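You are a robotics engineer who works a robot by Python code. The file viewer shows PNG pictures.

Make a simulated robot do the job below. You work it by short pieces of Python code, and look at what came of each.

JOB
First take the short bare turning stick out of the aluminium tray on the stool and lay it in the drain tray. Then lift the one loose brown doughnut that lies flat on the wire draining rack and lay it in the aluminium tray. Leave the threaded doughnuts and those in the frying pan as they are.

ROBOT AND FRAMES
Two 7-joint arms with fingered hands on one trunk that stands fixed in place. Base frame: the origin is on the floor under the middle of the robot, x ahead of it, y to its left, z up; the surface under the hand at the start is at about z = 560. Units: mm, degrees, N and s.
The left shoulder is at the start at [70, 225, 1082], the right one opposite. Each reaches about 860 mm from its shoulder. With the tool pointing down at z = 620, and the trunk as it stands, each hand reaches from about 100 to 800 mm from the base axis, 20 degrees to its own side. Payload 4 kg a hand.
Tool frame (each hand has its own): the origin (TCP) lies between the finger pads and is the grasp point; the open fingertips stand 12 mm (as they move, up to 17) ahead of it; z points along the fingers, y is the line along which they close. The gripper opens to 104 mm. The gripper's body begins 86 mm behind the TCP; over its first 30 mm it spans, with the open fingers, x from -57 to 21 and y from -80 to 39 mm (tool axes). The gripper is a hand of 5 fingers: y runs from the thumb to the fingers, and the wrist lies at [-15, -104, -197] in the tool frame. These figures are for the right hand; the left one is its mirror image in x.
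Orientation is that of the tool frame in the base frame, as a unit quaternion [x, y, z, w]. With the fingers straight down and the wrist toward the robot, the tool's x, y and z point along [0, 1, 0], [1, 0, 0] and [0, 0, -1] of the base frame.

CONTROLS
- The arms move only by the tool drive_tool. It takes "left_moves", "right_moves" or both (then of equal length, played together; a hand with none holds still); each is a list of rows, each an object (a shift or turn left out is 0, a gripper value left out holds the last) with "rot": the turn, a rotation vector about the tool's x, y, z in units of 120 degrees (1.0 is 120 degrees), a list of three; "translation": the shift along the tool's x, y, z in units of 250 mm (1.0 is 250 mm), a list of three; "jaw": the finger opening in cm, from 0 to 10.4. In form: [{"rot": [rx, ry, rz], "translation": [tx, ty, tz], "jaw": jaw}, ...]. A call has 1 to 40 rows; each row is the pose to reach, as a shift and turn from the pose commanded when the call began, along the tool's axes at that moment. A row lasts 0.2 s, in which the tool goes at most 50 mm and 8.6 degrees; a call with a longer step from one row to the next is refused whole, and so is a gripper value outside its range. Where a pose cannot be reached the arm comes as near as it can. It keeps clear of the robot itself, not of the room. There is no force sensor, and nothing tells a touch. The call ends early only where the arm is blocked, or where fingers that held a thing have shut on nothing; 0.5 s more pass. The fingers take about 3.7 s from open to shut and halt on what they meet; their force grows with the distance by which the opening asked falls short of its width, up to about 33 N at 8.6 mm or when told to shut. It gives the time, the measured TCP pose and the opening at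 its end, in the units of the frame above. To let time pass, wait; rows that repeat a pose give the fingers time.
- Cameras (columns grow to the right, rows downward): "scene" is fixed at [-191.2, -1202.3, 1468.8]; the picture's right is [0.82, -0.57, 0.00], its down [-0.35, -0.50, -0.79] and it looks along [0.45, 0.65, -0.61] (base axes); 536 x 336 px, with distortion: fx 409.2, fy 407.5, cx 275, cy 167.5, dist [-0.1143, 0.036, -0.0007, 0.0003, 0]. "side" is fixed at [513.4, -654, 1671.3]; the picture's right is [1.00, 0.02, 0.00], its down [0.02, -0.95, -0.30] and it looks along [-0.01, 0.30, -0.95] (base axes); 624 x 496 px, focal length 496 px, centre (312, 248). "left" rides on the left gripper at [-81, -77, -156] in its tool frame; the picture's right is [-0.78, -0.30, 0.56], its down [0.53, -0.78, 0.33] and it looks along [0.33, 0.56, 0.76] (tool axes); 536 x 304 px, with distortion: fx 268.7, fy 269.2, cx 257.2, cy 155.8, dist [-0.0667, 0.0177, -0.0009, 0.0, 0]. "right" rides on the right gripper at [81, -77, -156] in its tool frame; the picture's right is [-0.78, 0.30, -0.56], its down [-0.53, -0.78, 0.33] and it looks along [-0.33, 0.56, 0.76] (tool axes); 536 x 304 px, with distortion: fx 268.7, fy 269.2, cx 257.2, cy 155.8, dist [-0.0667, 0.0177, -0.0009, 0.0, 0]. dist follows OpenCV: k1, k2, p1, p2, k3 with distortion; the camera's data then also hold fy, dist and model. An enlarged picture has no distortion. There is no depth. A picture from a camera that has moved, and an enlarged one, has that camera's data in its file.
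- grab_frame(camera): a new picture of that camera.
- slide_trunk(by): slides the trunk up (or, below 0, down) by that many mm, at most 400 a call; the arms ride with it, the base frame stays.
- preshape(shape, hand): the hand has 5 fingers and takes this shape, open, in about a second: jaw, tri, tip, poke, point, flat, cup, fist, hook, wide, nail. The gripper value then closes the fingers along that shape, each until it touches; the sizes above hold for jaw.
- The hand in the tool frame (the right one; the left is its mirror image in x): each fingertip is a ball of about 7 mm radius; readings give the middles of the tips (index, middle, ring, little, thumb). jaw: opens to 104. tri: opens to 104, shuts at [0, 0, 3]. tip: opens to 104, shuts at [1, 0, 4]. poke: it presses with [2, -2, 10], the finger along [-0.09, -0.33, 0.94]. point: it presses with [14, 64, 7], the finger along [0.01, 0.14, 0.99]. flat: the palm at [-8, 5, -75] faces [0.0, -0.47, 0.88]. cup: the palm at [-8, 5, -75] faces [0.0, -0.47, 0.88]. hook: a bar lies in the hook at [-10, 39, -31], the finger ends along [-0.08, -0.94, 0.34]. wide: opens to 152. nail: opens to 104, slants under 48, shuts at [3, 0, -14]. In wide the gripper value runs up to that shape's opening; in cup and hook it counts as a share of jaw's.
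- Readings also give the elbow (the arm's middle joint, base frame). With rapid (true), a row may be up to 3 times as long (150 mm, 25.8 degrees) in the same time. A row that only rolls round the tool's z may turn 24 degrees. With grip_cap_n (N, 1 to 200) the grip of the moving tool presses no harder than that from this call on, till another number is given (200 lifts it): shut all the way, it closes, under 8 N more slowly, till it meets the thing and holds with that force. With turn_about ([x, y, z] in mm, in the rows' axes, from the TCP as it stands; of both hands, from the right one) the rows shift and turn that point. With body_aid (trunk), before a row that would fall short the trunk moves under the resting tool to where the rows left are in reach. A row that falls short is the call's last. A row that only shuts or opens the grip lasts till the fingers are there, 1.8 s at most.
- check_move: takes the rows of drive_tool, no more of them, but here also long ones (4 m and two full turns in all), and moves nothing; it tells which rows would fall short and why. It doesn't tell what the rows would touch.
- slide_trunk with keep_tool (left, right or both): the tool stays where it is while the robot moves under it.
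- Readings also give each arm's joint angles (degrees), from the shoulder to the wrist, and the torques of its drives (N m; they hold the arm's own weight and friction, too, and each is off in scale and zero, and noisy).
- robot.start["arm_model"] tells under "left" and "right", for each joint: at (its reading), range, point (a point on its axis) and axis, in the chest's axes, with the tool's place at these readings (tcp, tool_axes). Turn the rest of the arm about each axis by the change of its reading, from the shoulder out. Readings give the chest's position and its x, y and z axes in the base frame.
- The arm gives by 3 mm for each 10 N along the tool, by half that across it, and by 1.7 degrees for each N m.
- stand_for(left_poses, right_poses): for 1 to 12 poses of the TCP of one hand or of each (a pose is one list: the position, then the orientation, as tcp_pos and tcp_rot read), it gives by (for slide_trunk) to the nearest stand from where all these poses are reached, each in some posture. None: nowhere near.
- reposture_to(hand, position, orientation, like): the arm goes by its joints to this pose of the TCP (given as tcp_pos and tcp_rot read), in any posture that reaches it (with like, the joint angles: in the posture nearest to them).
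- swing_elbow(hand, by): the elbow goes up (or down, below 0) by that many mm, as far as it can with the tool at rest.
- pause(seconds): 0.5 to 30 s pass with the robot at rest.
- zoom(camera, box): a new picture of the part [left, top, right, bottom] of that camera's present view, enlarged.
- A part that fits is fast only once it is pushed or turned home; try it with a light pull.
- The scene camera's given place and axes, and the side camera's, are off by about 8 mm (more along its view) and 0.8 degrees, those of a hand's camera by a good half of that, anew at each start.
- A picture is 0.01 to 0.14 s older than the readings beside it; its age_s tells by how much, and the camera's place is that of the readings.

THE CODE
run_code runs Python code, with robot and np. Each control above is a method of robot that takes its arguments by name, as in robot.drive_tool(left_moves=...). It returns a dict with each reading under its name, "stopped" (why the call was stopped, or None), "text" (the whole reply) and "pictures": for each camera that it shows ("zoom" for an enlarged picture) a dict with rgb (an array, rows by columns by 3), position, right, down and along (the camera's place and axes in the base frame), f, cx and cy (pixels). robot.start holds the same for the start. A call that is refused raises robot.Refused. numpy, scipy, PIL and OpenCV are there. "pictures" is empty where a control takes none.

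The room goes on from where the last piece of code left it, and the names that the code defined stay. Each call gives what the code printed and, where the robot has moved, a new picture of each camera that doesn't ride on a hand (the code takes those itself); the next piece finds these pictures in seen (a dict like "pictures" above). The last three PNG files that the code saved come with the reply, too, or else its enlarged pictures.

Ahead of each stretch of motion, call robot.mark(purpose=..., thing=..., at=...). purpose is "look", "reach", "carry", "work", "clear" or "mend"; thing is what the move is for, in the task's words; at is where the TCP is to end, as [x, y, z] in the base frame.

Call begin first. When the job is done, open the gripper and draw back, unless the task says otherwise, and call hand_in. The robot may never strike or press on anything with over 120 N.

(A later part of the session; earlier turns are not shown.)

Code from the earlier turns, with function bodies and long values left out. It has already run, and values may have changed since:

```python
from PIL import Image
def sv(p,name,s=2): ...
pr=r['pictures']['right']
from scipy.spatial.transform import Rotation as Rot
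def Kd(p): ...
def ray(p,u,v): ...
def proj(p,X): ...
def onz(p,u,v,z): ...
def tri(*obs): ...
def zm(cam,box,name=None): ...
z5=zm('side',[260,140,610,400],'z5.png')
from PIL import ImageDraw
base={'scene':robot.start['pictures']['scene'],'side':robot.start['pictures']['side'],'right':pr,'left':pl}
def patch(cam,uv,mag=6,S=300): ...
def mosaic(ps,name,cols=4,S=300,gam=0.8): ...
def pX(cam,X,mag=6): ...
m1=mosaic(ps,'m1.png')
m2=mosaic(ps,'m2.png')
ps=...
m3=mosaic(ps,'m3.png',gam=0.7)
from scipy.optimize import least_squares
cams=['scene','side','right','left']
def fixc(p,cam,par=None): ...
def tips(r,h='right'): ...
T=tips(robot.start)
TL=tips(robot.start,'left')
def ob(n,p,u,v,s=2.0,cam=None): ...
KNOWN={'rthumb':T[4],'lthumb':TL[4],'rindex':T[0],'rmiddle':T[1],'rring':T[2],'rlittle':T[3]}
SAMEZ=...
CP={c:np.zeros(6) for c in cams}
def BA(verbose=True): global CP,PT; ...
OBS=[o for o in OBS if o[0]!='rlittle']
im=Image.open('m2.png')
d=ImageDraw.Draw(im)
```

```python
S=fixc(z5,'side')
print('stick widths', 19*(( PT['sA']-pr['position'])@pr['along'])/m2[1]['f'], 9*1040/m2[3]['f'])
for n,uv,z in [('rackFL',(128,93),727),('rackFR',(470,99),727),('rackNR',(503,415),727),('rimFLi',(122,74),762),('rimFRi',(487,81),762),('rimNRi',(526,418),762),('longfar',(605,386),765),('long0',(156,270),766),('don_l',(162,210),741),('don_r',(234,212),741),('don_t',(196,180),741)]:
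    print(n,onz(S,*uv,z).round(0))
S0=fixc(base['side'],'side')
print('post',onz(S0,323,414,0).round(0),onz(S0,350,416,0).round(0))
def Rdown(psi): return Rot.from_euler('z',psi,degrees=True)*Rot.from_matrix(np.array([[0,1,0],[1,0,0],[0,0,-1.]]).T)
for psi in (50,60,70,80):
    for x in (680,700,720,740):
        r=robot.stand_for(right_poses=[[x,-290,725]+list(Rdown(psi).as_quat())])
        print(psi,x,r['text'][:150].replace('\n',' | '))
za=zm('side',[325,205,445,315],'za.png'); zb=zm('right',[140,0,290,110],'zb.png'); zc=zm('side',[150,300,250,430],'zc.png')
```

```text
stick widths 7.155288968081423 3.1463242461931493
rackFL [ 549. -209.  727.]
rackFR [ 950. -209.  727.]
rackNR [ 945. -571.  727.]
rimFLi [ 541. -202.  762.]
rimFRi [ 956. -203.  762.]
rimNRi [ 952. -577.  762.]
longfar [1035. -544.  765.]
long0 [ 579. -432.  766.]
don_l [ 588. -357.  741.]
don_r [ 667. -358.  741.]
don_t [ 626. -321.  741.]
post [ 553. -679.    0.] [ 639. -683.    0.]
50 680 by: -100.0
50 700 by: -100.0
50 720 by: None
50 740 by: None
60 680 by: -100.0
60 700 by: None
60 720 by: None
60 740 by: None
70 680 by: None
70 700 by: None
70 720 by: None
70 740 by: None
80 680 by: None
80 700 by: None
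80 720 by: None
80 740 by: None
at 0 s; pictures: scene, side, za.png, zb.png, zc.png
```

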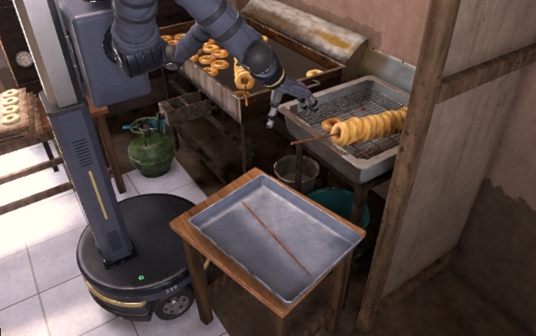

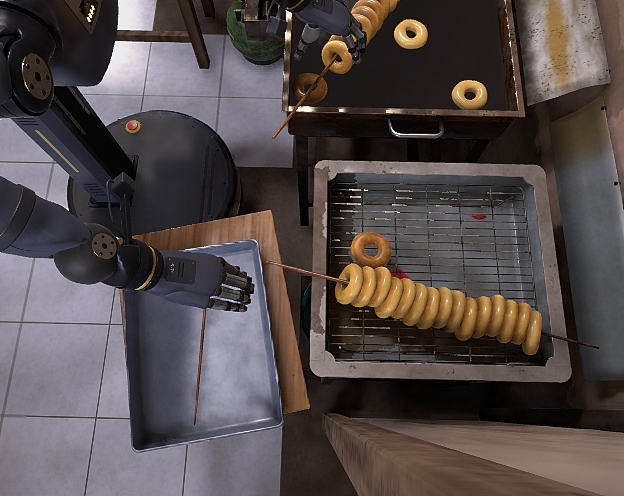

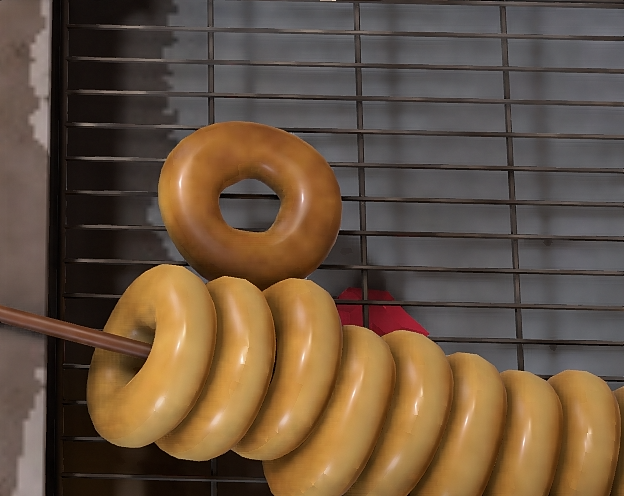

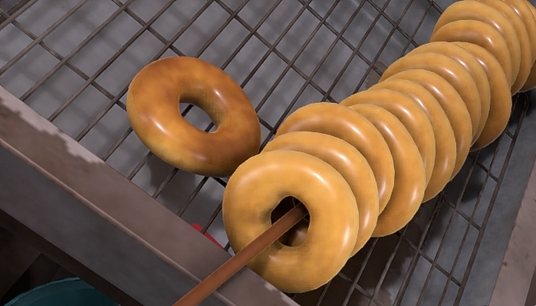

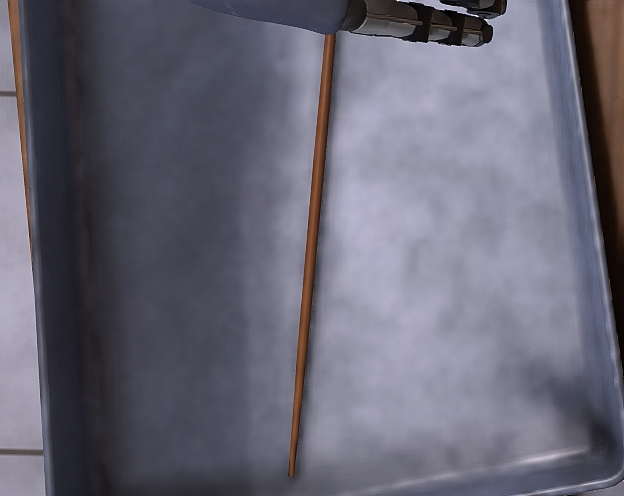

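```python
from scipy.spatial.transform import Slerp
AM=robot.start['arm_model']
def fk(q,h='right',cz=1082):
    m=AM[h]; R=np.eye(3); t=np.zeros(3); pts=[]
    for i in range(7):
        p=np.array(m['point'][i]); a=np.array(m['axis'][i]); a/=np.linalg.norm(a)
        pts.append(R@p+t+[0,0,cz])
        Ri=Rot.from_rotvec(a*np.radians(q[i]-m['at'][i])).as_matrix()
        t=R@(p-Ri@p)+t; R=R@Ri
    return R@np.array(m['tcp'])+t+[0,0,cz],R@np.array(m['tool_axes']).T,pts
cmdP=np.array(robot.start['right_tcp_pos'],float); cmdR=Rot.from_quat(robot.start['right_tcp_rot'])
def row(P,R,jaw=None):
    d={'translation':(cmdR.inv().apply(np.array(P,float)-cmdP)/250).tolist(),'rot':(np.degrees((cmdR.inv()*R).as_rotvec())/120).tolist()}
    if jaw is not None: d['jaw']=float(jaw)
    return d
def Rt(psi,tx=0,ty=0): return Rdown(psi)*Rot.from_euler('xy',[tx,ty],degrees=True)
for psi,P,tx in [(55,[693,-316,715],0),(60,[705,-305,715],0),(55,[693,-316,715],-15)]:
    rows=[row([271,-500,556],Rt(0)),row([271,-500,860],Rt(0)),row([P[0]-60,P[1],860],Rt(psi,tx)),row(P,Rt(psi,tx))]
    print(psi,P,tx,np.array(P)+Rt(psi,tx).apply([-15,-104,-197]),robot.check_move(right_moves=rows)['text'])
```

```text
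55 [693, -316, 715] 0 [ 645.63533128 -409.79545915  912.        ] every row is in reach
right fingertips at the last pose, as now bent (base frame): [[721.0, -264.0, 712.0], [736.0, -273.0, 711.0], [750.0, -283.0, 715.0], [761.0, -293.0, 734.0], [659.0, -363.0, 713.0]]
60 [705, -305, 715] 0 [ 665.99038106 -402.56664199  912.        ] right hand would fall short: row 4 (row 4: the arm is stretched; short by 5.0 mm and 0.0 degrees; the last pose is in reach with the trunk moved by -50.0 mm; with body_aid the robot looks for a place from which the rows are in reach)
right fingertips at the last pose, as now bent (base frame): [[729.0, -251.0, 712.0], [744.0, -258.0, 711.0], [759.0, -267.0, 715.0], [771.0, -276.0, 734.0], [675.0, -355.0, 713.0]]
55 [693, -316, 715] -15 [ 618.42277858 -448.65901206  878.37020709] every row is in reach
right fingertips at the last pose, as now bent (base frame): [[720.0, -265.0, 727.0], [735.0, -274.0, 726.0], [748.0, -284.0, 730.0], [757.0, -299.0, 748.0], [660.0, -361.0, 698.0]]
at 0 s; pictures: scene, side
```

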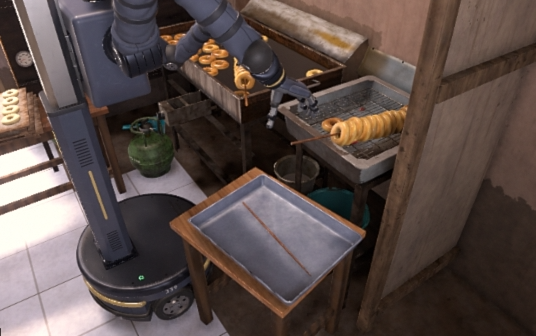

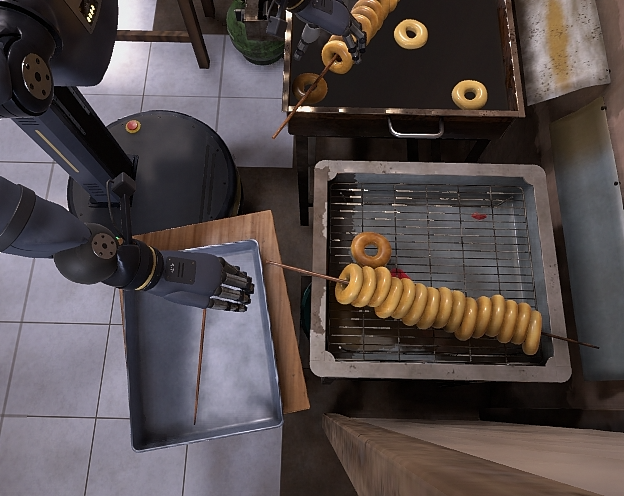

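```python
print(robot.check_move(left_moves=[{'translation':[0,0,-0.16]},{'translation':[0,0,-0.32]},{'translation':[0,0,-0.48]}])['text'])
def ik(P,R,q0,h='right',cz=1082):
    rg=np.array(AM[h]['range']); q0=np.clip(np.array(q0,float),rg[:,0]+.1,rg[:,1]-.1)
    def f(q):
        p,Rm,_=fk(q,h,cz)
        return np.concatenate([p-P,np.degrees((Rot.from_matrix(Rm).inv()*R).as_rotvec())*4,(q-q0)*0.03])
    s=least_squares(f,q0,bounds=(rg[:,0],rg[:,1])); return s.x,np.linalg.norm(s.fun[:6])
q=robot.start['left_joint angles']
for cz in (1060,1030,1000,970):
    q,e=ik(np.array(robot.start['left_tcp_pos']),Rt(0),q,'left',cz); print(cz,q.round(0),round(e,1),fk(q,'left',cz)[2][3].round(0))
za=zm('side',[270,0,420,120],'za.png'); zb=zm('scene',[170,20,300,110],'zb.png')
```

```text
every row is in reach
left fingertips at the last pose, as now bent (base frame): [[593.0, -10.0, 986.0], [594.0, 7.0, 985.0], [595.0, 24.0, 989.0], [592.0, 39.0, 1008.0], [476.0, -4.0, 987.0]]
1060 [  48.   -1.  -40.  105.    7. -114.   43.] 0.0 [324. 205. 849.]
1030 [  58.    5.  -47.  105.   21. -115.   54.] 0.0 [358. 238. 868.]
1000 [  67.    8.  -51.  104.   30. -115.   60.] 0.0 [377. 254. 881.]
970 [  73.    9.  -53.  103.   38. -115.   63.] 0.0 [388. 261. 888.]
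at 0 s; pictures: scene, side, za.png, zb.png
```

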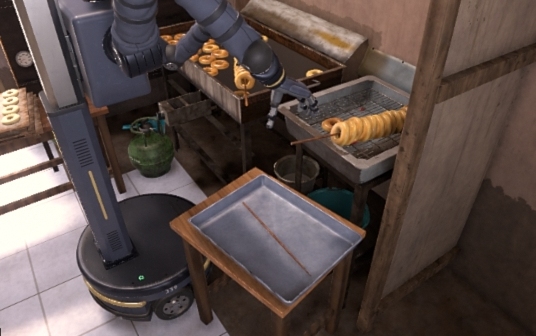

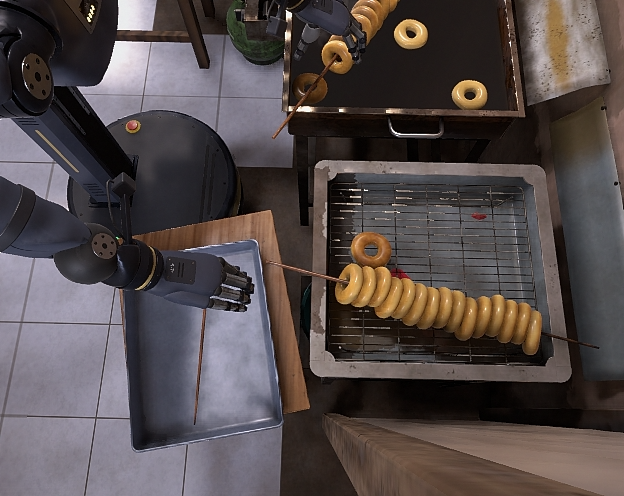

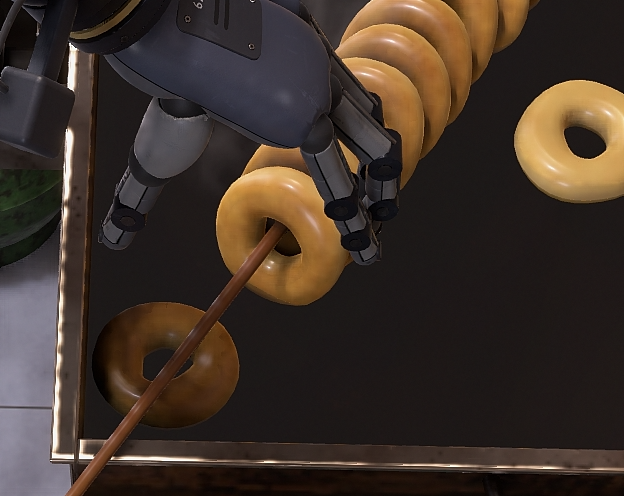

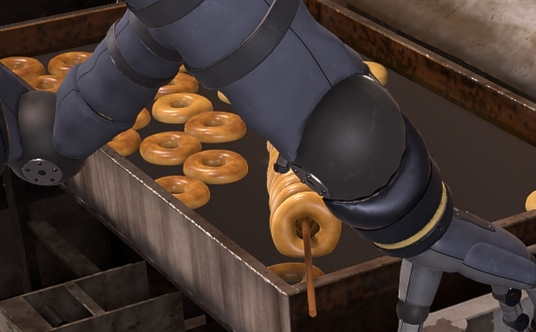

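```python
def show(r):
    print('t',r['clock'],'stopped',r['stopped'])
    for k in ('right_tcp_pos','right_tcp_rot','right_width','right_fingertips','right_joint angles','right_joint torques','right_elbow','left_tcp_pos','left_elbow','chest position'): print(' ',k,np.array(r[k]).tolist())
robot.mark(purpose='reach',thing='short bare turning stick',at=[271,-510,560])
r=robot.preshape(shape='nail',hand='right'); show(r)
r=robot.slide_trunk(by=-80,keep_tool='left'); show(r)
cmdP=np.array(r['right_tcp_pos'],float); cmdR=Rot.from_quat(r['right_tcp_rot'])
rows=[row([271,-510,600],Rt(0)),row([271,-510,556],Rt(0)),row([271,-510,700],Rt(0)),row([320,-490,860],Rt(0)),row([690,-313,850],Rt(57)),row([708,-313,715],Rt(57))]
print(robot.check_move(right_moves=rows)['text'])
```

```text
t 0.9 stopped None
  right_tcp_pos [352.6, -475.8, 919.8]
  right_tcp_rot [0.708, 0.707, 0.0, 0.001]
  right_width 98.4
  right_fingertips [[-0.6, 58.2, 2.6], [-8.5, -4.3, -41.6], [-25.3, -6.9, -52.8], [-37.5, -7.8, -54.9], [1.0, -58.6, 1.8]]
  right_joint angles [6.3, 146.5, -49.6, 127.0, 27.3, 10.2, 95.9]
  right_joint torques [4.21, 10.42, 3.98, -4.36, 0.11, -0.09, -0.14]
  right_elbow [52.9, -420.4, 1347.5]
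  left_tcp_pos [535.3, -4.7, 869.1]
  left_elbow [317.0, 212.8, 860.0]
  chest position [-0.2, -0.2, 1082.0]
t 2.8 stopped None
  right_tcp_pos [353.2, -476.5, 841.7]
  right_tcp_rot [0.708, 0.707, 0.0, 0.001]
  right_width 98.4
  right_fingertips [[-0.6, 58.2, 2.6], [-9.1, -3.8, -46.6], [-25.0, -7.5, -55.6], [-37.2, -7.1, -61.0], [0.0, -59.8, 1.3]]
  right_joint angles [6.2, 146.6, -49.6, 126.9, 27.5, 10.3, 95.8]
  right_joint torques [3.45, 9.43, 3.87, -4.38, 0.08, -0.15, -0.16]
  right_elbow [50.8, -420.3, 1266.9]
  left_tcp_pos [535.4, -5.9, 870.4]
  left_elbow [375.4, 249.3, 877.6]
  chest position [0.4, 0.0, 1003.4]
right hand would fall short: row 5, 6 (row 5: joint 1, 2 at its end (1 is at the shoulder); short by 5.0 mm and 1.0 degrees; another posture of the arm reaches the last pose; with body_aid the robot looks for a place from which the rows are in reach)
right fingertips at the last pose, as now bent (base frame): [[739.0, -263.0, 711.0], [713.0, -320.0, 760.0], [725.0, -331.0, 769.0], [734.0, -339.0, 774.0], [675.0, -362.0, 711.0]]
at 3 s; pictures: scene, side
```

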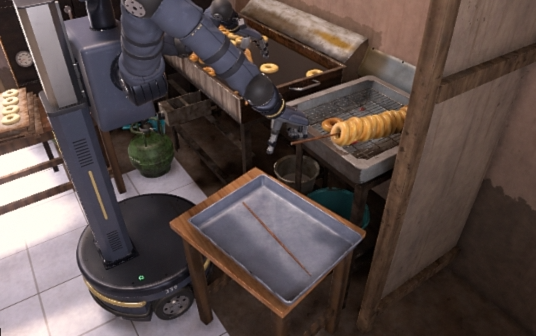

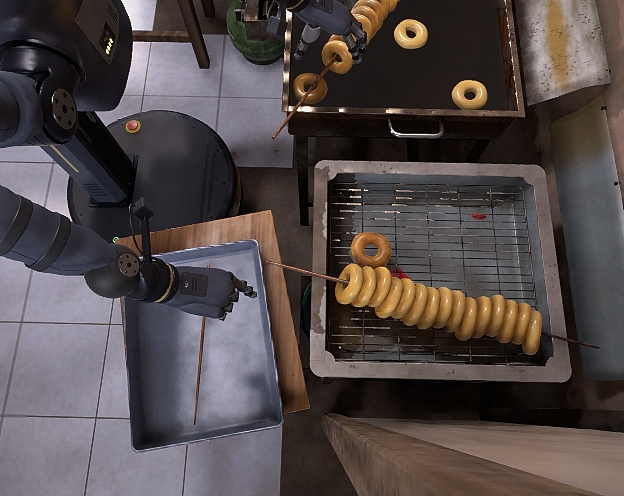

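```python
q0=np.array(r['right_joint angles']); cz=1003.4
def ik2(P,R,q0,j1,cz=cz):
    rg=np.array(AM['right']['range'])
    def f(q):
        p,Rm,_=fk(q,'right',cz)
        return np.concatenate([p-P,np.degrees((Rot.from_matrix(Rm).inv()*R).as_rotvec())*4,[q[0]-j1]])
    s=least_squares(f,q0,bounds=(rg[:,0],rg[:,1])); return s.x,np.linalg.norm(s.fun)
for zh in (640,):
  for j1 in (-50,-35,-20,0,20,40,60,80,100):
    q1,e=ik2(np.array([271,-510,zh]),Rt(0),[j1,60,-50,110,20,0,90],j1)
    print(zh,j1,q1.round(0),round(e,1),'elbow',fk(q1,'right',cz)[2][3].round(0))
    print('    ',[fk(q0+(q1-q0)*s,'right',cz)[0].round(0).tolist() for s in (.15,.3,.5,.7,.85)])
```

```text
640 -50 [-37. 126. -52. 122. -62. -44. 172.] 20.2 elbow [ 191. -500. 1141.]
     [[333.0, -504.0, 798.0], [318.0, -529.0, 761.0], [306.0, -550.0, 719.0], [296.0, -549.0, 681.0], [287.0, -533.0, 656.0]]
640 -35 [-29. 123. -56. 122. -65. -37. 172.] 11.5 elbow [ 161. -509. 1145.]
     [[334.0, -503.0, 800.0], [319.0, -526.0, 764.0], [306.0, -546.0, 722.0], [296.0, -547.0, 685.0], [287.0, -533.0, 659.0]]
640 -20 [-18. 120. -61. 120. -69. -31. 172.] 4.2 elbow [ 126. -518. 1145.]
     [[334.0, -502.0, 802.0], [319.0, -524.0, 768.0], [305.0, -544.0, 726.0], [295.0, -546.0, 689.0], [285.0, -533.0, 662.0]]
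640 0 [  0. 117. -71. 120. -70. -21. 168.] 0.0 elbow [  76. -528. 1134.]
     [[333.0, -501.0, 807.0], [317.0, -522.0, 774.0], [301.0, -540.0, 733.0], [289.0, -543.0, 694.0], [281.0, -532.0, 666.0]]
640 20 [ 20. 115. -83. 120. -63. -12. 155.] 0.0 elbow [  31. -533. 1117.]
     [[332.0, -502.0, 813.0], [313.0, -521.0, 783.0], [294.0, -537.0, 741.0], [281.0, -538.0, 699.0], [275.0, -529.0, 669.0]]
640 40 [ 40. 115. -96. 120. -28.  -6. 116.] 0.0 elbow [  -9. -533. 1094.]
     [[332.0, -504.0, 821.0], [312.0, -523.0, 794.0], [291.0, -536.0, 752.0], [277.0, -535.0, 706.0], [272.0, -525.0, 672.0]]
640 60 [  60.  117. -109.  120.   50.   -8.   32.] 0.0 elbow [ -46. -528. 1063.]
     [[335.0, -512.0, 832.0], [316.0, -538.0, 811.0], [294.0, -554.0, 768.0], [279.0, -548.0, 716.0], [273.0, -533.0, 677.0]]
640 80 [  80.  121. -119.  120.   69.  -18.    7.] 0.0 elbow [ -84. -517. 1021.]
     [[334.0, -526.0, 843.0], [310.0, -562.0, 827.0], [281.0, -583.0, 781.0], [265.0, -572.0, 722.0], [265.0, -546.0, 678.0]]
640 100 [ 100.  128. -127.  120.   72.  -31.   -5.] 0.0 elbow [-118. -493.  958.]
     [[332.0, -542.0, 857.0], [298.0, -591.0, 848.0], [257.0, -619.0, 799.0], [241.0, -601.0, 729.0], [250.0, -563.0, 678.0]]
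at 3 s; pictures: none, as the robot has not moved
```

```python
rng=np.random.default_rng(0); rg=np.array(AM['right']['range'])
def sols(P,R,j1,n=12):
    out=[]
    for k in range(n):
        s=rng.uniform(rg[:,0],rg[:,1]); s[0]=j1; s[1]=rng.uniform(0,80); s[3]=100
        q,e=ik2(np.array(P,float),R,s,j1)
        if e<1 and q[1]<90 and not any(np.abs(q-o).max()<2 for o in out): out.append(q)
    return out
for zh in (640,):
  for j1 in (-60,-40,-20,0,20,40,60,80,100,130):
    for q1 in sols([271,-510,zh],Rt(0),j1):
        print(zh,j1,q1.round(0),'elbow',fk(q1,'right',cz)[2][3].round(0))
        print('    ',[fk(q0+(q1-q0)*s,'right',cz)[0].round(0).tolist() for s in (.15,.3,.5,.7,.85)])
print('place')
for j1 in (60,70,80,90,100):
    for q1 in sols([708,-313,715],Rt(57),j1): print(q1.round(0),fk(q1,'right',cz)[2][3].round(0))
```

```text
640 -60 [-60.  40.  50. 120.  69. -49. -14.] elbow [-133. -450.  872.]
     [[407.0, -409.0, 782.0], [440.0, -351.0, 743.0], [459.0, -324.0, 714.0], [438.0, -369.0, 686.0], [379.0, -436.0, 660.0]]
640 -60 [ -60.   40.   50.  120. -110.   49.  166.] elbow [-133. -450.  872.]
     [[372.0, -363.0, 783.0], [368.0, -279.0, 755.0], [366.0, -234.0, 737.0], [377.0, -279.0, 708.0], [358.0, -375.0, 671.0]]
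640 -40 [-40.  27.  53. 120.  63. -70. -25.] elbow [-105. -388.  776.]
     [[421.0, -414.0, 793.0], [469.0, -363.0, 771.0], [499.0, -351.0, 761.0], [471.0, -409.0, 734.0], [396.0, -469.0, 690.0]]
640 -40 [ -40.   27.   53.  120. -117.   70.  155.] elbow [-105. -388.  776.]
     [[377.0, -347.0, 796.0], [373.0, -260.0, 786.0], [378.0, -226.0, 782.0], [401.0, -286.0, 754.0], [381.0, -390.0, 705.0]]
640 -20 [ -20.   14.   60.  120. -127.   90.  142.] elbow [ -29. -324.  704.]
     [[383.0, -332.0, 813.0], [379.0, -245.0, 822.0], [397.0, -229.0, 833.0], [434.0, -315.0, 811.0], [405.0, -429.0, 747.0]]
640 -20 [-20.  14.  60. 120.  53. -90. -38.] elbow [ -29. -324.  704.]
     [[439.0, -416.0, 810.0], [503.0, -373.0, 815.0], [538.0, -387.0, 837.0], [496.0, -466.0, 806.0], [405.0, -515.0, 732.0]]
640 0 [  -0.    5.   71.  120.   38. -107.  -54.] elbow [  76. -275.  677.]
     [[458.0, -418.0, 833.0], [534.0, -384.0, 879.0], [560.0, -434.0, 946.0], [491.0, -543.0, 900.0], [391.0, -575.0, 780.0]]
640 0 [  -0.    5.   71.  120. -142.  107.  126.] elbow [  76. -275.  677.]
     [[390.0, -320.0, 832.0], [390.0, -238.0, 860.0], [425.0, -247.0, 892.0], [466.0, -374.0, 886.0], [416.0, -493.0, 797.0]]
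640 60 [ 60.   5. 109. 120. 154. 115.  58.] elbow [ 350. -274.  835.]
     [[451.0, -268.0, 986.0], [365.0, -197.0, 1243.0], [73.0, -401.0, 1379.0], [-49.0, -664.0, 1098.0], [76.0, -677.0, 807.0]]
640 60 [  60.    5.  109.  120.  -26. -115. -122.] elbow [ 350. -274.  835.]
     [[503.0, -412.0, 937.0], [545.0, -394.0, 1164.0], [343.0, -556.0, 1368.0], [142.0, -757.0, 1149.0], [163.0, -726.0, 845.0]]
640 80 [  80.   14.  119.  120.  -44. -101. -141.] elbow [ 379. -323.  939.]
     [[508.0, -405.0, 975.0], [508.0, -375.0, 1256.0], [180.0, -531.0, 1460.0], [-52.0, -742.0, 1151.0], [53.0, -720.0, 817.0]]
640 80 [ 80.  14. 119. 120. 136. 101.  39.] elbow [ 379. -323.  939.]
     [[455.0, -271.0, 1006.0], [343.0, -182.0, 1267.0], [-17.0, -337.0, 1380.0], [-169.0, -594.0, 1073.0], [-3.0, -642.0, 781.0]]
640 100 [ 100.   27.  127.  120.  -57.  -83. -156.] elbow [ 356. -387. 1042.]
     [[508.0, -397.0, 1010.0], [461.0, -347.0, 1327.0], [18.0, -465.0, 1498.0], [-227.0, -668.0, 1104.0], [-45.0, -677.0, 765.0]]
640 130 [130.  46. 129. 120. 112.  54.   8.] elbow [ 245. -474. 1134.]
     [[465.0, -301.0, 1055.0], [318.0, -178.0, 1322.0], [-140.0, -198.0, 1367.0], [-347.0, -382.0, 967.0], [-125.0, -503.0, 672.0]]
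640 130 [ 130.   46.  129.  120.  -68.  -54. -172.] elbow [ 246. -473. 1133.]
     [[499.0, -390.0, 1050.0], [394.0, -310.0, 1386.0], [-147.0, -344.0, 1477.0], [-375.0, -501.0, 992.0], [-125.0, -564.0, 674.0]]
place
[ 70.  27. -42.  30. -98.  75. 114.] [ 356. -365.  915.]
[ 70.  27. -43.  30.  82. -75. -66.] [ 356. -365.  915.]
[ 80.  32. -85.  30. 121. -65. -68.] [ 357. -381.  955.]
[ 80.   2.  85.  30. 137.  85.  87.] [ 394. -259.  948.]
[ 80.  32. -85.  30. -59.  65. 112.] [ 357. -381.  955.]
[ 80.   2.  85.  30. -43. -85. -93.] [ 394. -259.  948.]
[  90.   29. -125.   30.  159.  -59.  -77.] [ 366. -372.  992.]
[ 90.   5. 125.  30.  97.  75.  81.] [ 397. -271.  992.]
[  90.   29. -125.   30.  -21.   59.  103.] [ 366. -372.  992.]
[ 90.   5. 125.  30. -83. -75. -99.] [ 397. -271.  992.]
at 3 s; pictures: none, as the robot has not moved
```

```python
def chk(wps):
    rows=[row(w[:3],Rt(*w[3:])) for w in wps]
    return robot.check_move(right_moves=rows)['text'].split('\n')[0]
pre=[(300,-495,720,0),(271,-510,600,0),(271,-510,556,0),(271,-510,610,0)]
end=[(620,-325,850,57),(705,-313,800,57),(708,-313,715,57)]
V={'a':[(280,-505,700,0),(320,-470,790,10),(450,-390,850,35)],
   'b':[(290,-505,660,15),(330,-480,780,40),(450,-390,850,57)],
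   'c':[(310,-505,630,25),(330,-500,700,35),(340,-470,800,45),(450,-390,850,57)],
   'd':[(271,-450,660,0),(300,-350,750,10),(380,-313,830,25),(500,-313,850,45)],
   'e':[(340,-510,620,0),(370,-510,700,0),(375,-500,810,0),(450,-430,850,25)],
   'f':[(280,-510,700,0),(320,-510,810,5),(420,-500,850,35),(520,-430,850,57)]}
for k,v in V.items(): print(k,chk(pre+v+end))
```

```text
a every row is in reach
b every row is in reach
c every row is in reach
d right hand would fall short: row 6, 7 (row 6: joint 4 at its end (1 is at the shoulder); short by 47.0 mm and 3.0 degrees; another posture of the arm reaches the last pose; with body_aid the robot looks for a place from which the rows are in reach)
e right hand would fall short: row 10, 11 (row 10: joint 1, 2 at its end (1 is at the shoulder); short by 31.0 mm and 0.0 degrees; another posture of the arm reaches the last pose; with body_aid the robot looks for a place from which the rows are in reach)
f every row is in reach
at 3 s; pictures: scene, side
```

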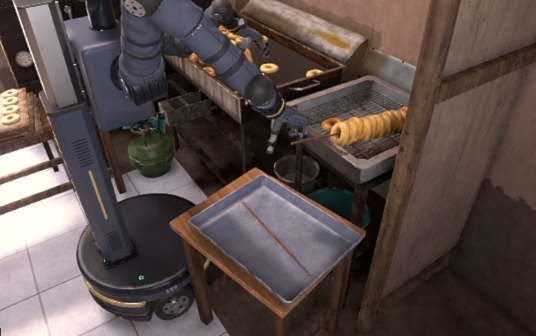

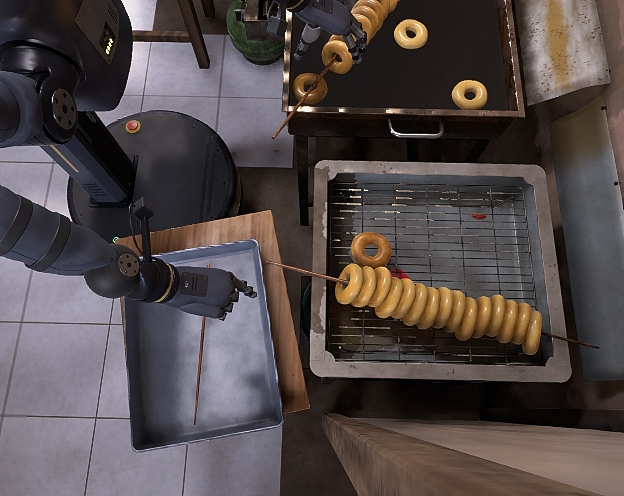

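```python
from scipy.interpolate import CubicSpline, PchipInterpolator
def refresh():
    for c in ('scene','side','right'): base[c]=robot.grab_frame(camera=c)['pictures'][c]
def pX(cam,X,mag=6): return patch(cam,proj(fixc(base[cam],cam),X)[0],mag)
refresh(); pr2=base['right']
m4=mosaic([pX('right',PT['longend'],3),pX('right',PT['stoolR'],4),pX('side',PT['sA']),pX('right',tips(r)[0],3)],'m4.png')
sv(pr2,'right2.png')
def path(wps,n,jaw=None,ease=True):
    # wps: (x,y,z,psi,tx,ty); the first one is the present commanded pose
    W=np.array([list(w)+[0]*(6-len(w)) for w in wps],float)
    sc=np.array([1,1,1,4,4,4])
    s=np.r_[0,np.cumsum(np.linalg.norm(np.diff(W,axis=0)*sc,axis=1))]
    f=PchipInterpolator(s,W)
    t=np.arange(1,n+1)/n
    if ease:
        v=np.minimum(1,np.minimum(t-0.5/n,1-t+0.5/n)/0.25+0.1); t=np.cumsum(v)/v.sum()
    Q=f(t*s[-1])
    J=[None]*n if jaw is None else (jaw if np.ndim(jaw) else [jaw]*n)
    return Q,[row(q[:3],Rt(*q[3:]),j) for q,j in zip(Q,J)]
cur=[*cmdP,0,0,0]
def go(Q,rows,**k):
    global cmdP,cmdR,cur
    r=robot.drive_tool(right_moves=rows,**k)
    cur=list(Q[-1]); cmdP=np.array(cur[:3]); cmdR=Rt(*cur[3:])
    show(r); print(' err',(np.array(r['right_tcp_pos'])-cmdP).round(1)); print(r['text'][:200] if r['stopped'] else '')
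    return r
Q,rows=path([cur,(295,-500,730,0),(271,-510,610,0)],14,jaw=2.0)
r=go(Q,rows)
refresh(); pr3=base['right']; sv(pr3,'right3.png')
```

```text
t 5.9 stopped None
  right_tcp_pos [270.1, -509.7, 608.3]
  right_tcp_rot [0.708, 0.707, 0.0, 0.001]
  right_width 19.1
  right_fingertips [[2.7, 16.8, -14.0], [-9.1, -3.8, -46.6], [-26.0, -6.6, -55.4], [-35.5, -7.5, -62.4], [3.4, -17.8, -15.2]]
  right_joint angles [59.0, 111.8, -112.9, 116.5, 5.2, -6.4, 76.6]
  right_joint torques [-0.03, 6.45, 5.72, 0.34, -0.04, 0.16, -0.12]
  right_elbow [-22.7, -537.0, 1049.8]
  left_tcp_pos [535.7, -5.3, 870.3]
  left_elbow [375.4, 249.3, 877.6]
  chest position [0.3, 0.0, 1003.4]
 err [-0.9  0.3 -1.7]
at 6 s; pictures: scene, side, m4.png, right2.png, right3.png
```

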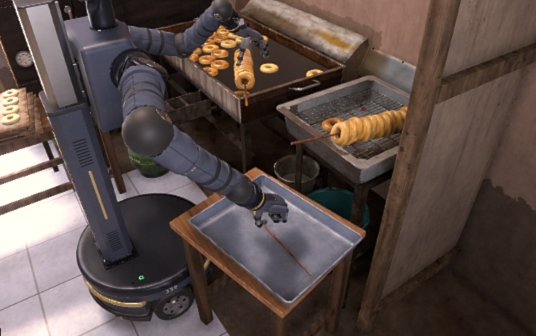

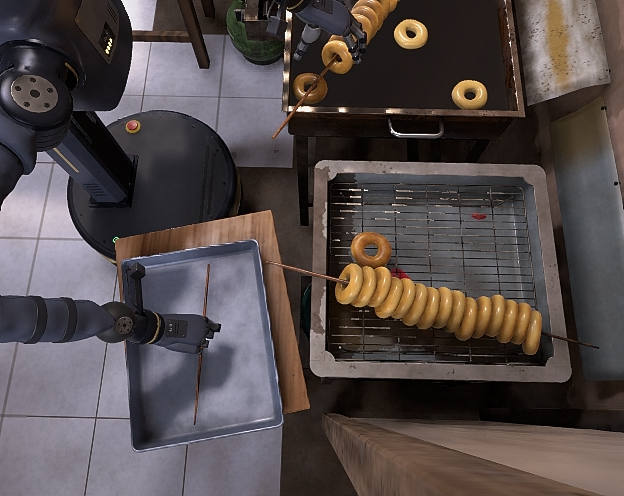

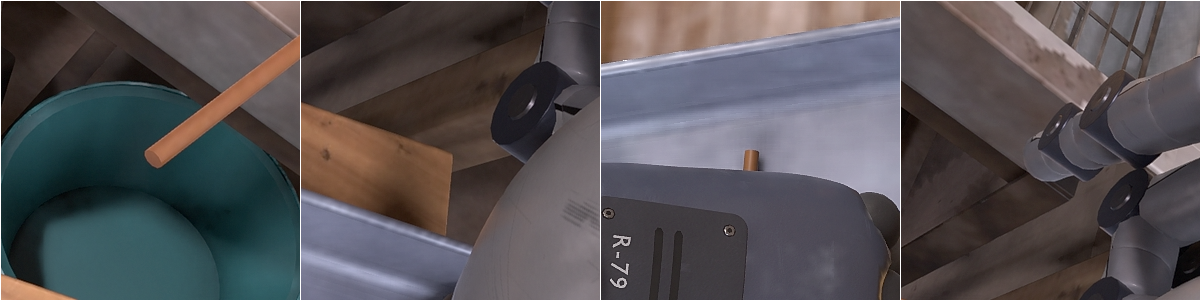

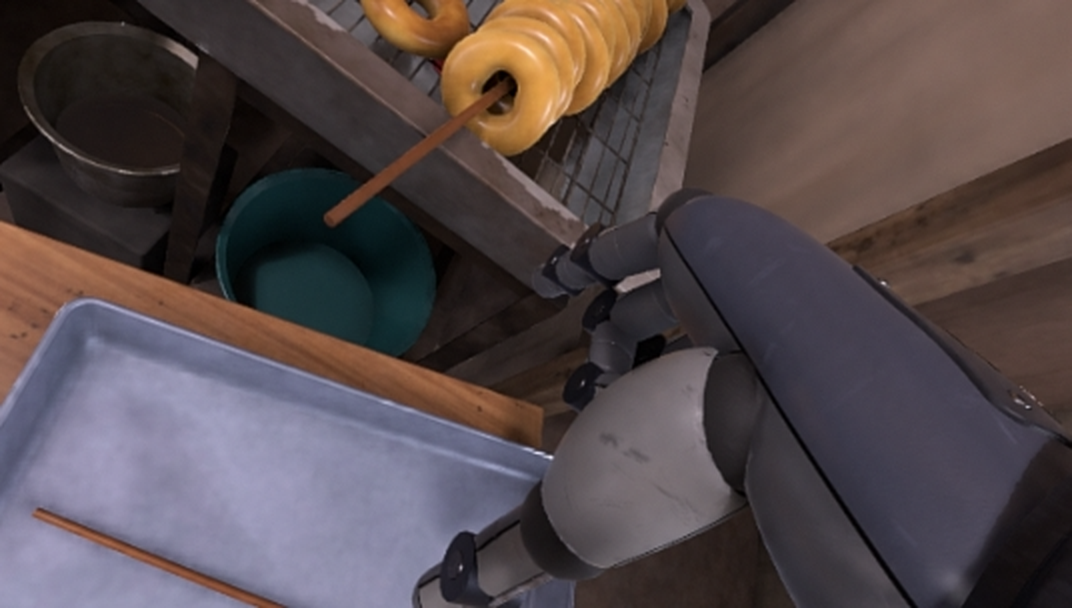

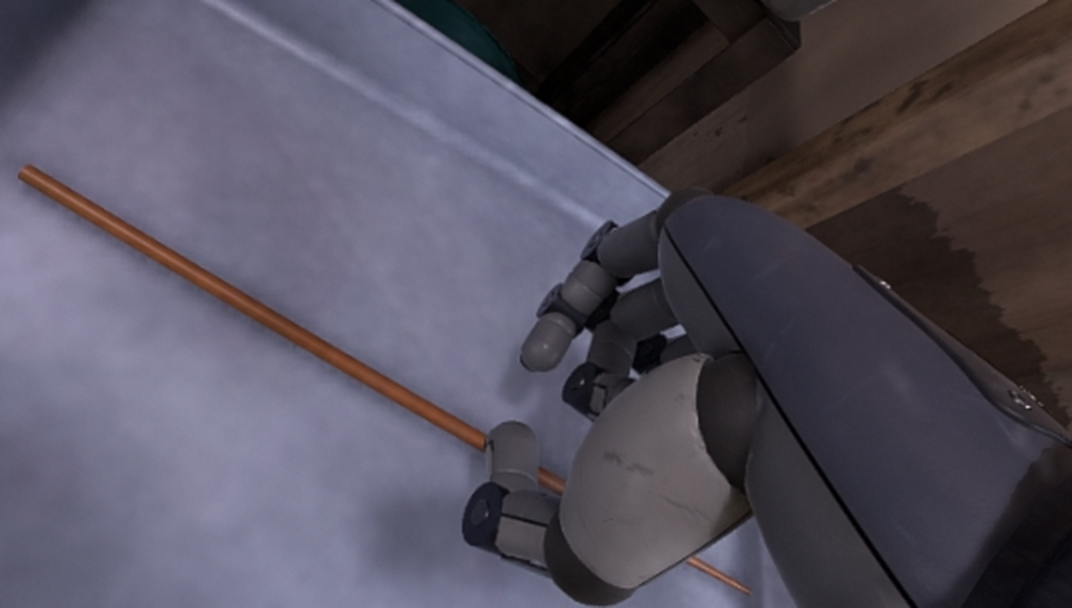

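```python
T3=tips(r); r3=r
m5=mosaic([patch('right',[12,86],4),patch('right',[375,297],4),pX('right',T3[0],4),pX('right',T3[4],4),pX('scene',T3[0]),pX('scene',T3[4]),pX('side',T3[0]),pX('side',PT['sA'])],'m5.png')
im=Image.open('m5.png'); d=ImageDraw.Draw(im)
def circ(d,m,i,X,R,cols=4,col='red'):
    q=fixc(m[i],m[i]['cam']); u,v=proj(q,X)[0]; rr=R*q['f']/((X-q['position'])@q['along'])
    r_,c_=divmod(i,cols)
    if c_*300<u<c_*300+300 and r_*300<v<r_*300+300: d.ellipse([u-rr,v-rr,u+rr,v+rr],outline=col); print(i,round(u,1),round(v,1),round(rr,1))
for i in range(8):
    for X,R_ in [(T3[0],7),(T3[4],7),(PT['sA'],1),(PT['sB'],1)]: circ(d,m5,i,X,R_)
im.save('m5o.png')
```

```text
0 35.8 137.1 6.5
1 451.0 253.4 3.7
2 750.5 150.2 42.4
3 1050.2 150.1 47.6
4 150.1 450.4 14.2
4 90.7 476.9 14.4
5 510.2 423.7 14.2
5 450.9 450.1 14.4
5 321.1 330.3 1.8
6 750.4 450.2 19.8
6 651.8 445.6 19.9
7 1050.6 450.4 2.6
at 6 s; pictures: m5.png, m5o.png
```

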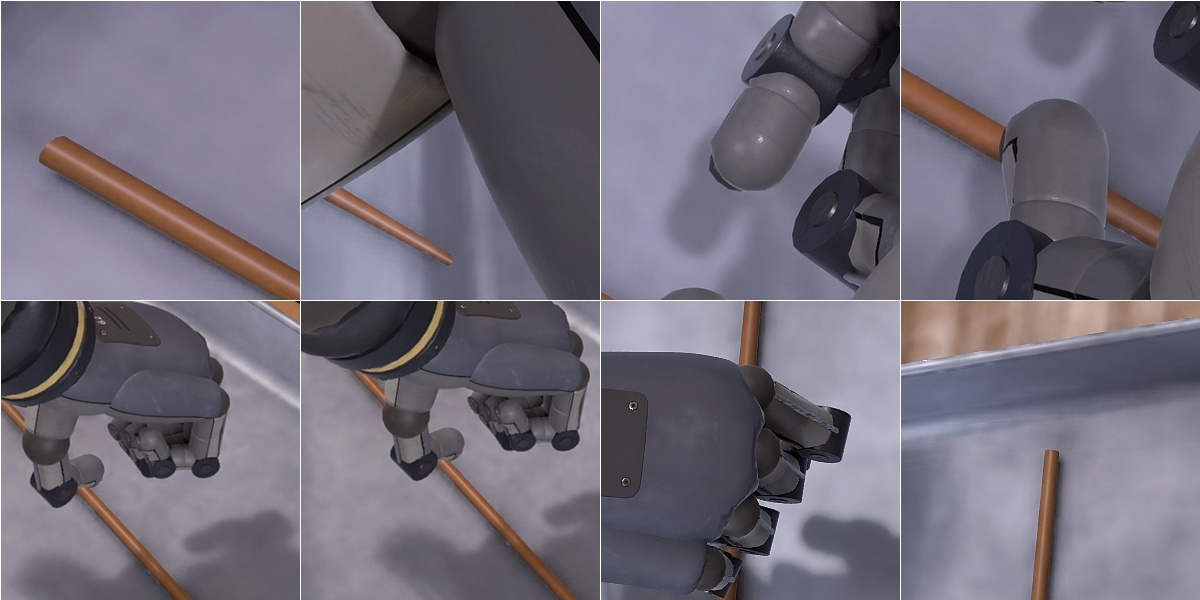

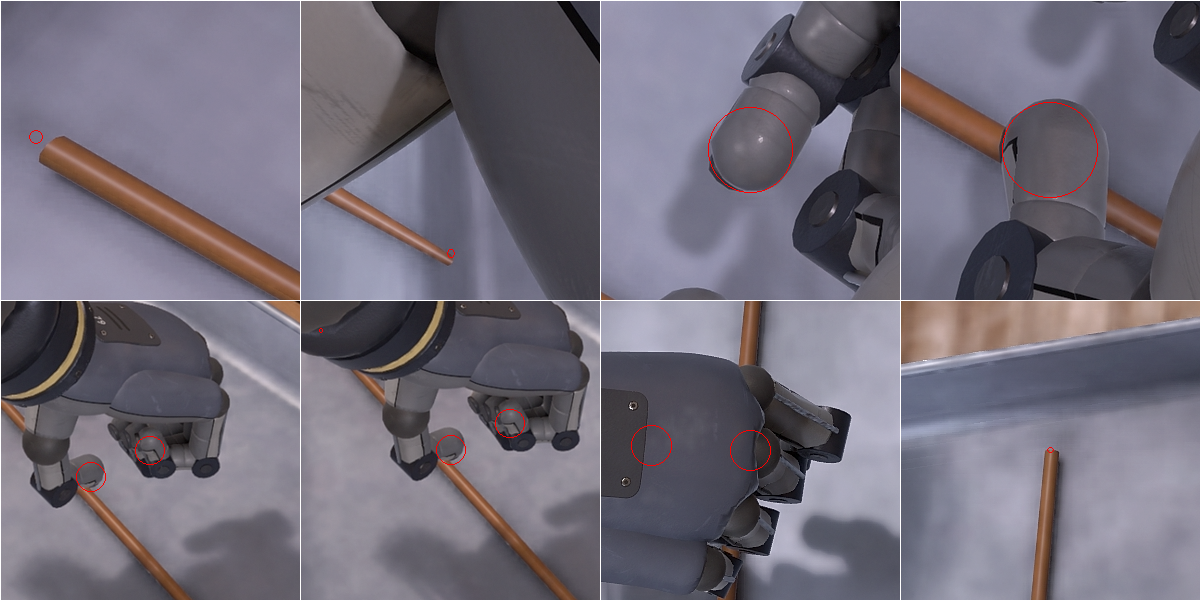

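```python
ob('sA',m5[0],52,149,4);ob('sB',m5[1],451,262,3);ob('sA',m5[7],1052,451)
ob('i3',m5[2],751,150,4);ob('t3',m5[3],1055,150,5);ob('t3',m5[4],88,469,3);ob('i3',m5[4],149,442,4)
KNOWN['i3']=T3[0];KNOWN['t3']=T3[4]
ob('longend',m4[0],153,158,3);ob('stoolR',m4[1],452,154,3)
BA()
```

```text
cost 20.261859049231177
scene [-0.39  0.04 -0.01 -2.5  -0.47  0.2 ]
side [-0.1   0.03  0.09  3.95 -1.38 -7.96]
right [-0.24  0.62 -0.31  0.75  2.65  9.99]
left [-0.21 -0.36 -0.09 -1.95  4.99  3.53]
FLa [ 540.7 -176.3  761.6] [1.3 1.5 1.7] [('side', [-0.6, 1.1]), ('left', [-1.2, 0.2])]
FLc [ 540.9 -202.4  761.5] [1.3 1.4 1.7] [('side', [1.2, 0.2]), ('left', [0.7, 1.7])]
NLa [ 511.9 -579.5  760.4] [1.3 1.3 1.6] [('scene', [0.6, -1.6]), ('side', [-0.6, 0.3])]
NLb [ 540.  -606.9  760.8] [1.4 1.3 1.6] [('scene', [0.1, -0.8]), ('side', [-0.2, 0.2])]
NLc [ 539.7 -580.1  761.2] [1.3 1.3 1.6] [('scene', [-1.8, -0.1]), ('side', [0.7, 0.8])]
don [ 628.7 -359.7  738.7] [1.9 1.6 2.7] [('side', [-0.8, -4.3]), ('right', [2.1, 1.9]), ('scene', [4.5, 3.1])]
i3 [ 286.9 -506.8  622.4] [0.9 0.9 1. ] [('right', [0.5, -0.4]), ('scene', [-0.9, 2.0])]
longend [ 424.4 -395.8  765.3] [1.  1.  1.5] [('scene', [0.0, 0.6]), ('side', [0.3, -0.8]), ('right', [0.7, 1.9]), ('right', [-0.6, -3.7])]
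lthumb [475.8  -5.9 867.4] [1.1 1.1 1.2] [('side', [-2.2, -2.7])]
panL [441.3 -61.8 759.6] [1.3 1.6 1.9] [('scene', [-1.7, 0.1]), ('side', [0.6, 0.0]), ('left', [0.4, -0.5])]
panLi [454.7 -47.7 759.5] [1.3 1.7 1.9] [('scene', [-0.7, 0.2]), ('side', [0.6, -0.4]), ('left', [0.7, -0.1])]
panR [957.9 -63.4 759.5] [2.7 2.4 2.1] [('scene', [0.9, 0.2]), ('side', [-0.3, -0.4])]
panRi [943.9 -50.1 759.5] [2.6 2.3 2. ] [('scene', [2.2, 0.5]), ('side', [-0.6, 0.4]), ('left', [-2.5, 0.0])]
panstick [ 427.1 -135.9  777.4] [1.3 1.8 2.2] [('scene', [0.7, 0.4]), ('side', [-0.3, -0.4])]
rindex [ 410.7 -470.1  916.9] [1.1 1.1 1.1] [('right', [-1.9, -0.5])]
rmiddle [ 411.8 -487.1  915.2] [1.1 1.1 1.1] [('right', [-2.9, 0.6])]
rring [ 412.  -504.1  919.1] [1.1 1.1 1.1] [('right', [-2.9, 0.4])]
rthumb [ 293.7 -474.5  918. ] [1.1 1.1 1.1] [('scene', [1.8, 0.6])]
sA [ 271.3 -349.4  568.8] [1.1 1.1 1.8] [('scene', [-0.0, -0.4]), ('right', [1.1, -0.1]), ('right', [-1.7, 0.1]), ('side', [-0.2, 0.0])]
sB [ 270.5 -701.5  569.5] [1.3 1.3 1.5] [('scene', [-0.1, 0.2]), ('side', [-0.2, 0.1]), ('right', [-0.2, -0.6])]
stoolF [ 409.2 -207.   560.1] [1.4 1.6 2.1] [('scene', [0.0, -0.4]), ('side', [-0.1, 0.1])]
stoolR [ 513.  -662.1  560.2] [1.5 1.3 1.9] [('scene', [-0.4, 0.1]), ('side', [0.4, 0.0]), ('right', [0.7, 1.2]), ('right', [-1.3, -1.9])]
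t3 [ 252.3 -506.3  624. ] [0.9 0.9 1. ] [('right', [-1.3, 0.0]), ('scene', [1.1, 0.9])]
at 6 s; pictures: none, as the robot has not moved
```

```python
cmdP=np.array(r['right_tcp_pos'],float); cur=[*cmdP,0,0,0]
Q=np.array([[271.0,-511,z,0,0,0] for z in (600,586,574,566,561.5,559,558)]); Q[2:,0]=271.4
rows=[row(q[:3],Rt(0),2.0) for q in Q]
r=go(Q,rows)
refresh(); T4=tips(r)
za=zm('right',[200,140,340,250],'za.png'); c=proj(fixc(base['scene'],'scene'),[271,-508,575])[0]; zb=zm('scene',[int(c[0]-45),int(c[1]-28),int(c[0]+45),int(c[1]+28)],'zb.png')
```

```text
t 7.6 stopped None
  right_tcp_pos [271.8, -510.2, 557.2]
  right_tcp_rot [0.708, 0.707, 0.0, 0.001]
  right_width 19.1
  right_fingertips [[2.7, 16.8, -14.0], [-9.1, -3.8, -46.6], [-26.0, -6.6, -55.4], [-35.5, -7.5, -62.4], [3.4, -17.8, -15.2]]
  right_joint angles [81.5, 108.2, -136.2, 109.8, -2.2, -6.9, 79.1]
  right_joint torques [0.62, 0.93, 5.57, 0.56, -0.13, 0.19, -0.11]
  right_elbow [-16.2, -543.5, 1001.4]
  left_tcp_pos [535.7, -5.3, 870.3]
  left_elbow [375.6, 251.2, 878.8]
  chest position [0.4, 0.0, 1003.4]
 err [ 0.4  0.8 -0.8]
at 8 s; pictures: scene, side, za.png, zb.png
```

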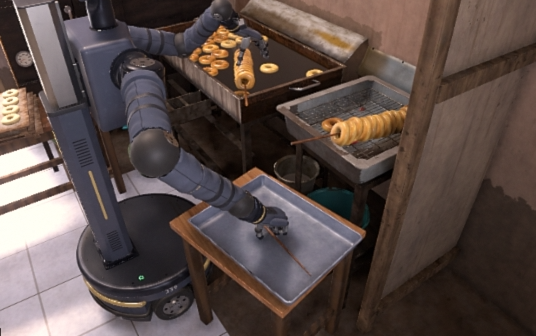

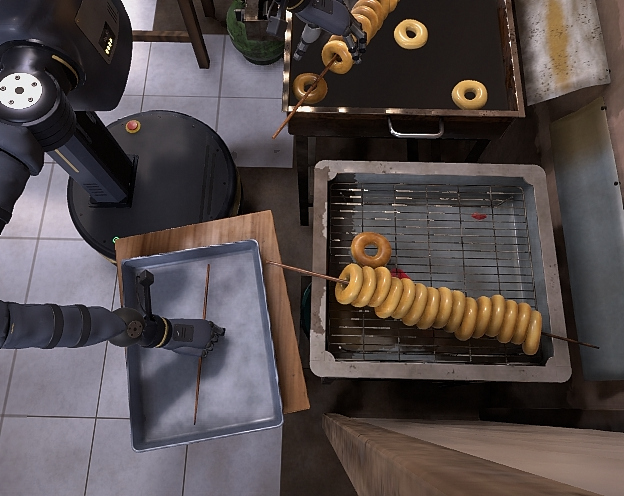

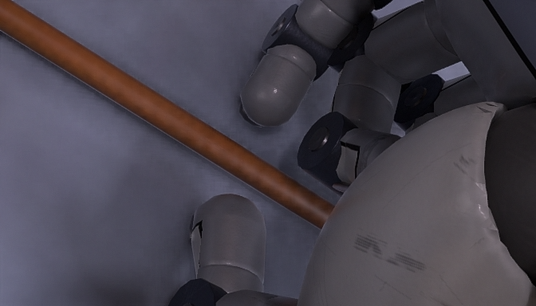

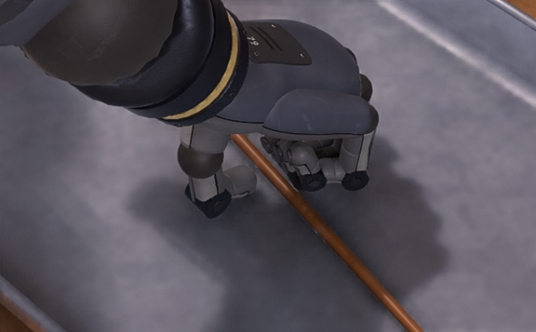

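```python
Q=np.array([[271.3,-511,z,0,0,0] for z in (556.3,555)])
r=go(Q,[row(q[:3],Rt(0)) for q in Q])
za=zm('right',[200,140,340,250],'za.png'); zb=zm('scene',[int(c[0]-45),int(c[1]-28),int(c[0]+45),int(c[1]+28)],'zb.png')
```

```text
t 8.4 stopped None
  right_tcp_pos [272.5, -512.0, 556.5]
  right_tcp_rot [0.708, 0.706, 0.001, 0.001]
  right_width 19.9
  right_fingertips [[2.7, 16.8, -14.0], [-9.1, -3.8, -46.6], [-26.0, -6.6, -55.4], [-35.5, -7.5, -62.4], [3.4, -17.8, -15.2]]
  right_joint angles [82.6, 108.2, -137.3, 109.5, -2.5, -6.8, 79.3]
  right_joint torques [-0.41, 0.5, 4.7, 0.59, -0.02, 0.18, -0.17]
  right_elbow [-22.0, -543.2, 999.9]
  left_tcp_pos [535.4, -5.0, 870.5]
  left_elbow [375.6, 251.2, 878.8]
  chest position [0.1, 0.4, 1003.5]
 err [ 1.2 -1.   1.5]
at 8 s; pictures: scene, side, za.png, zb.png
```

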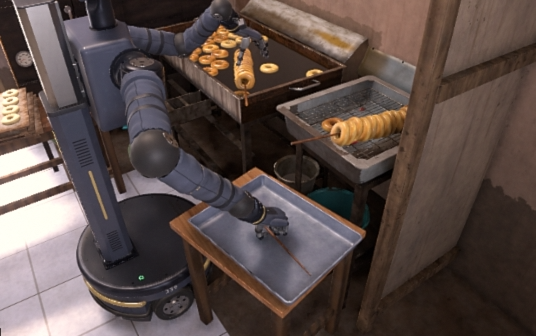

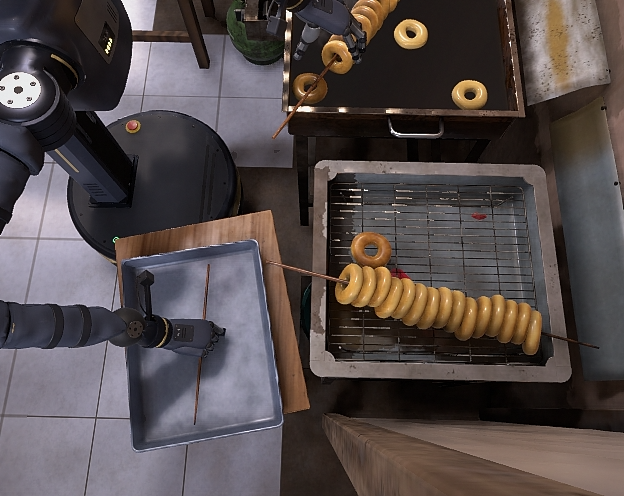

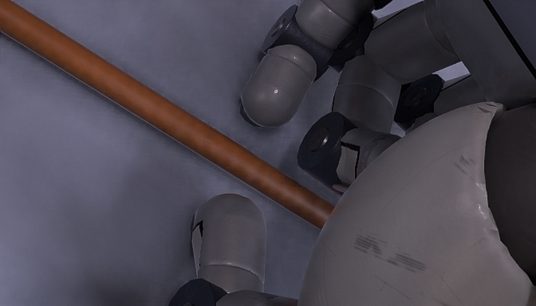

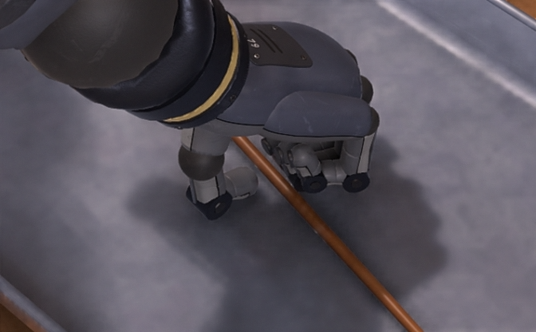

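```python
Q=np.array([cur])
r=go(Q,[{'jaw':0.0}],grip_cap_n=5)
za=zm('right',[200,140,340,250],'za.png'); zb=zm('scene',[int(c[0]-45),int(c[1]-28),int(c[0]+45),int(c[1]+28)],'zb.png')
```

```text
t 10.1 stopped None
  right_tcp_pos [273.8, -509.9, 555.6]
  right_tcp_rot [0.708, 0.706, 0.001, 0.001]
  right_width 3.5
  right_fingertips [[3.7, 6.3, -14.2], [-8.3, -3.7, -51.1], [-25.3, -6.3, -59.5], [-36.4, -7.8, -64.4], [2.9, -10.1, -15.5]]
  right_joint angles [82.7, 108.2, -137.3, 109.5, -2.5, -6.8, 79.3]
  right_joint torques [-0.58, 0.67, 4.03, 0.64, -0.06, -0.02, -0.19]
  right_elbow [-21.0, -544.0, 998.1]
  left_tcp_pos [535.6, -5.1, 870.3]
  left_elbow [375.9, 246.4, 880.0]
  chest position [0.3, 0.3, 1003.4]
 err [2.5 1.1 0.6]
at 10 s; pictures: scene, side, za.png, zb.png
```

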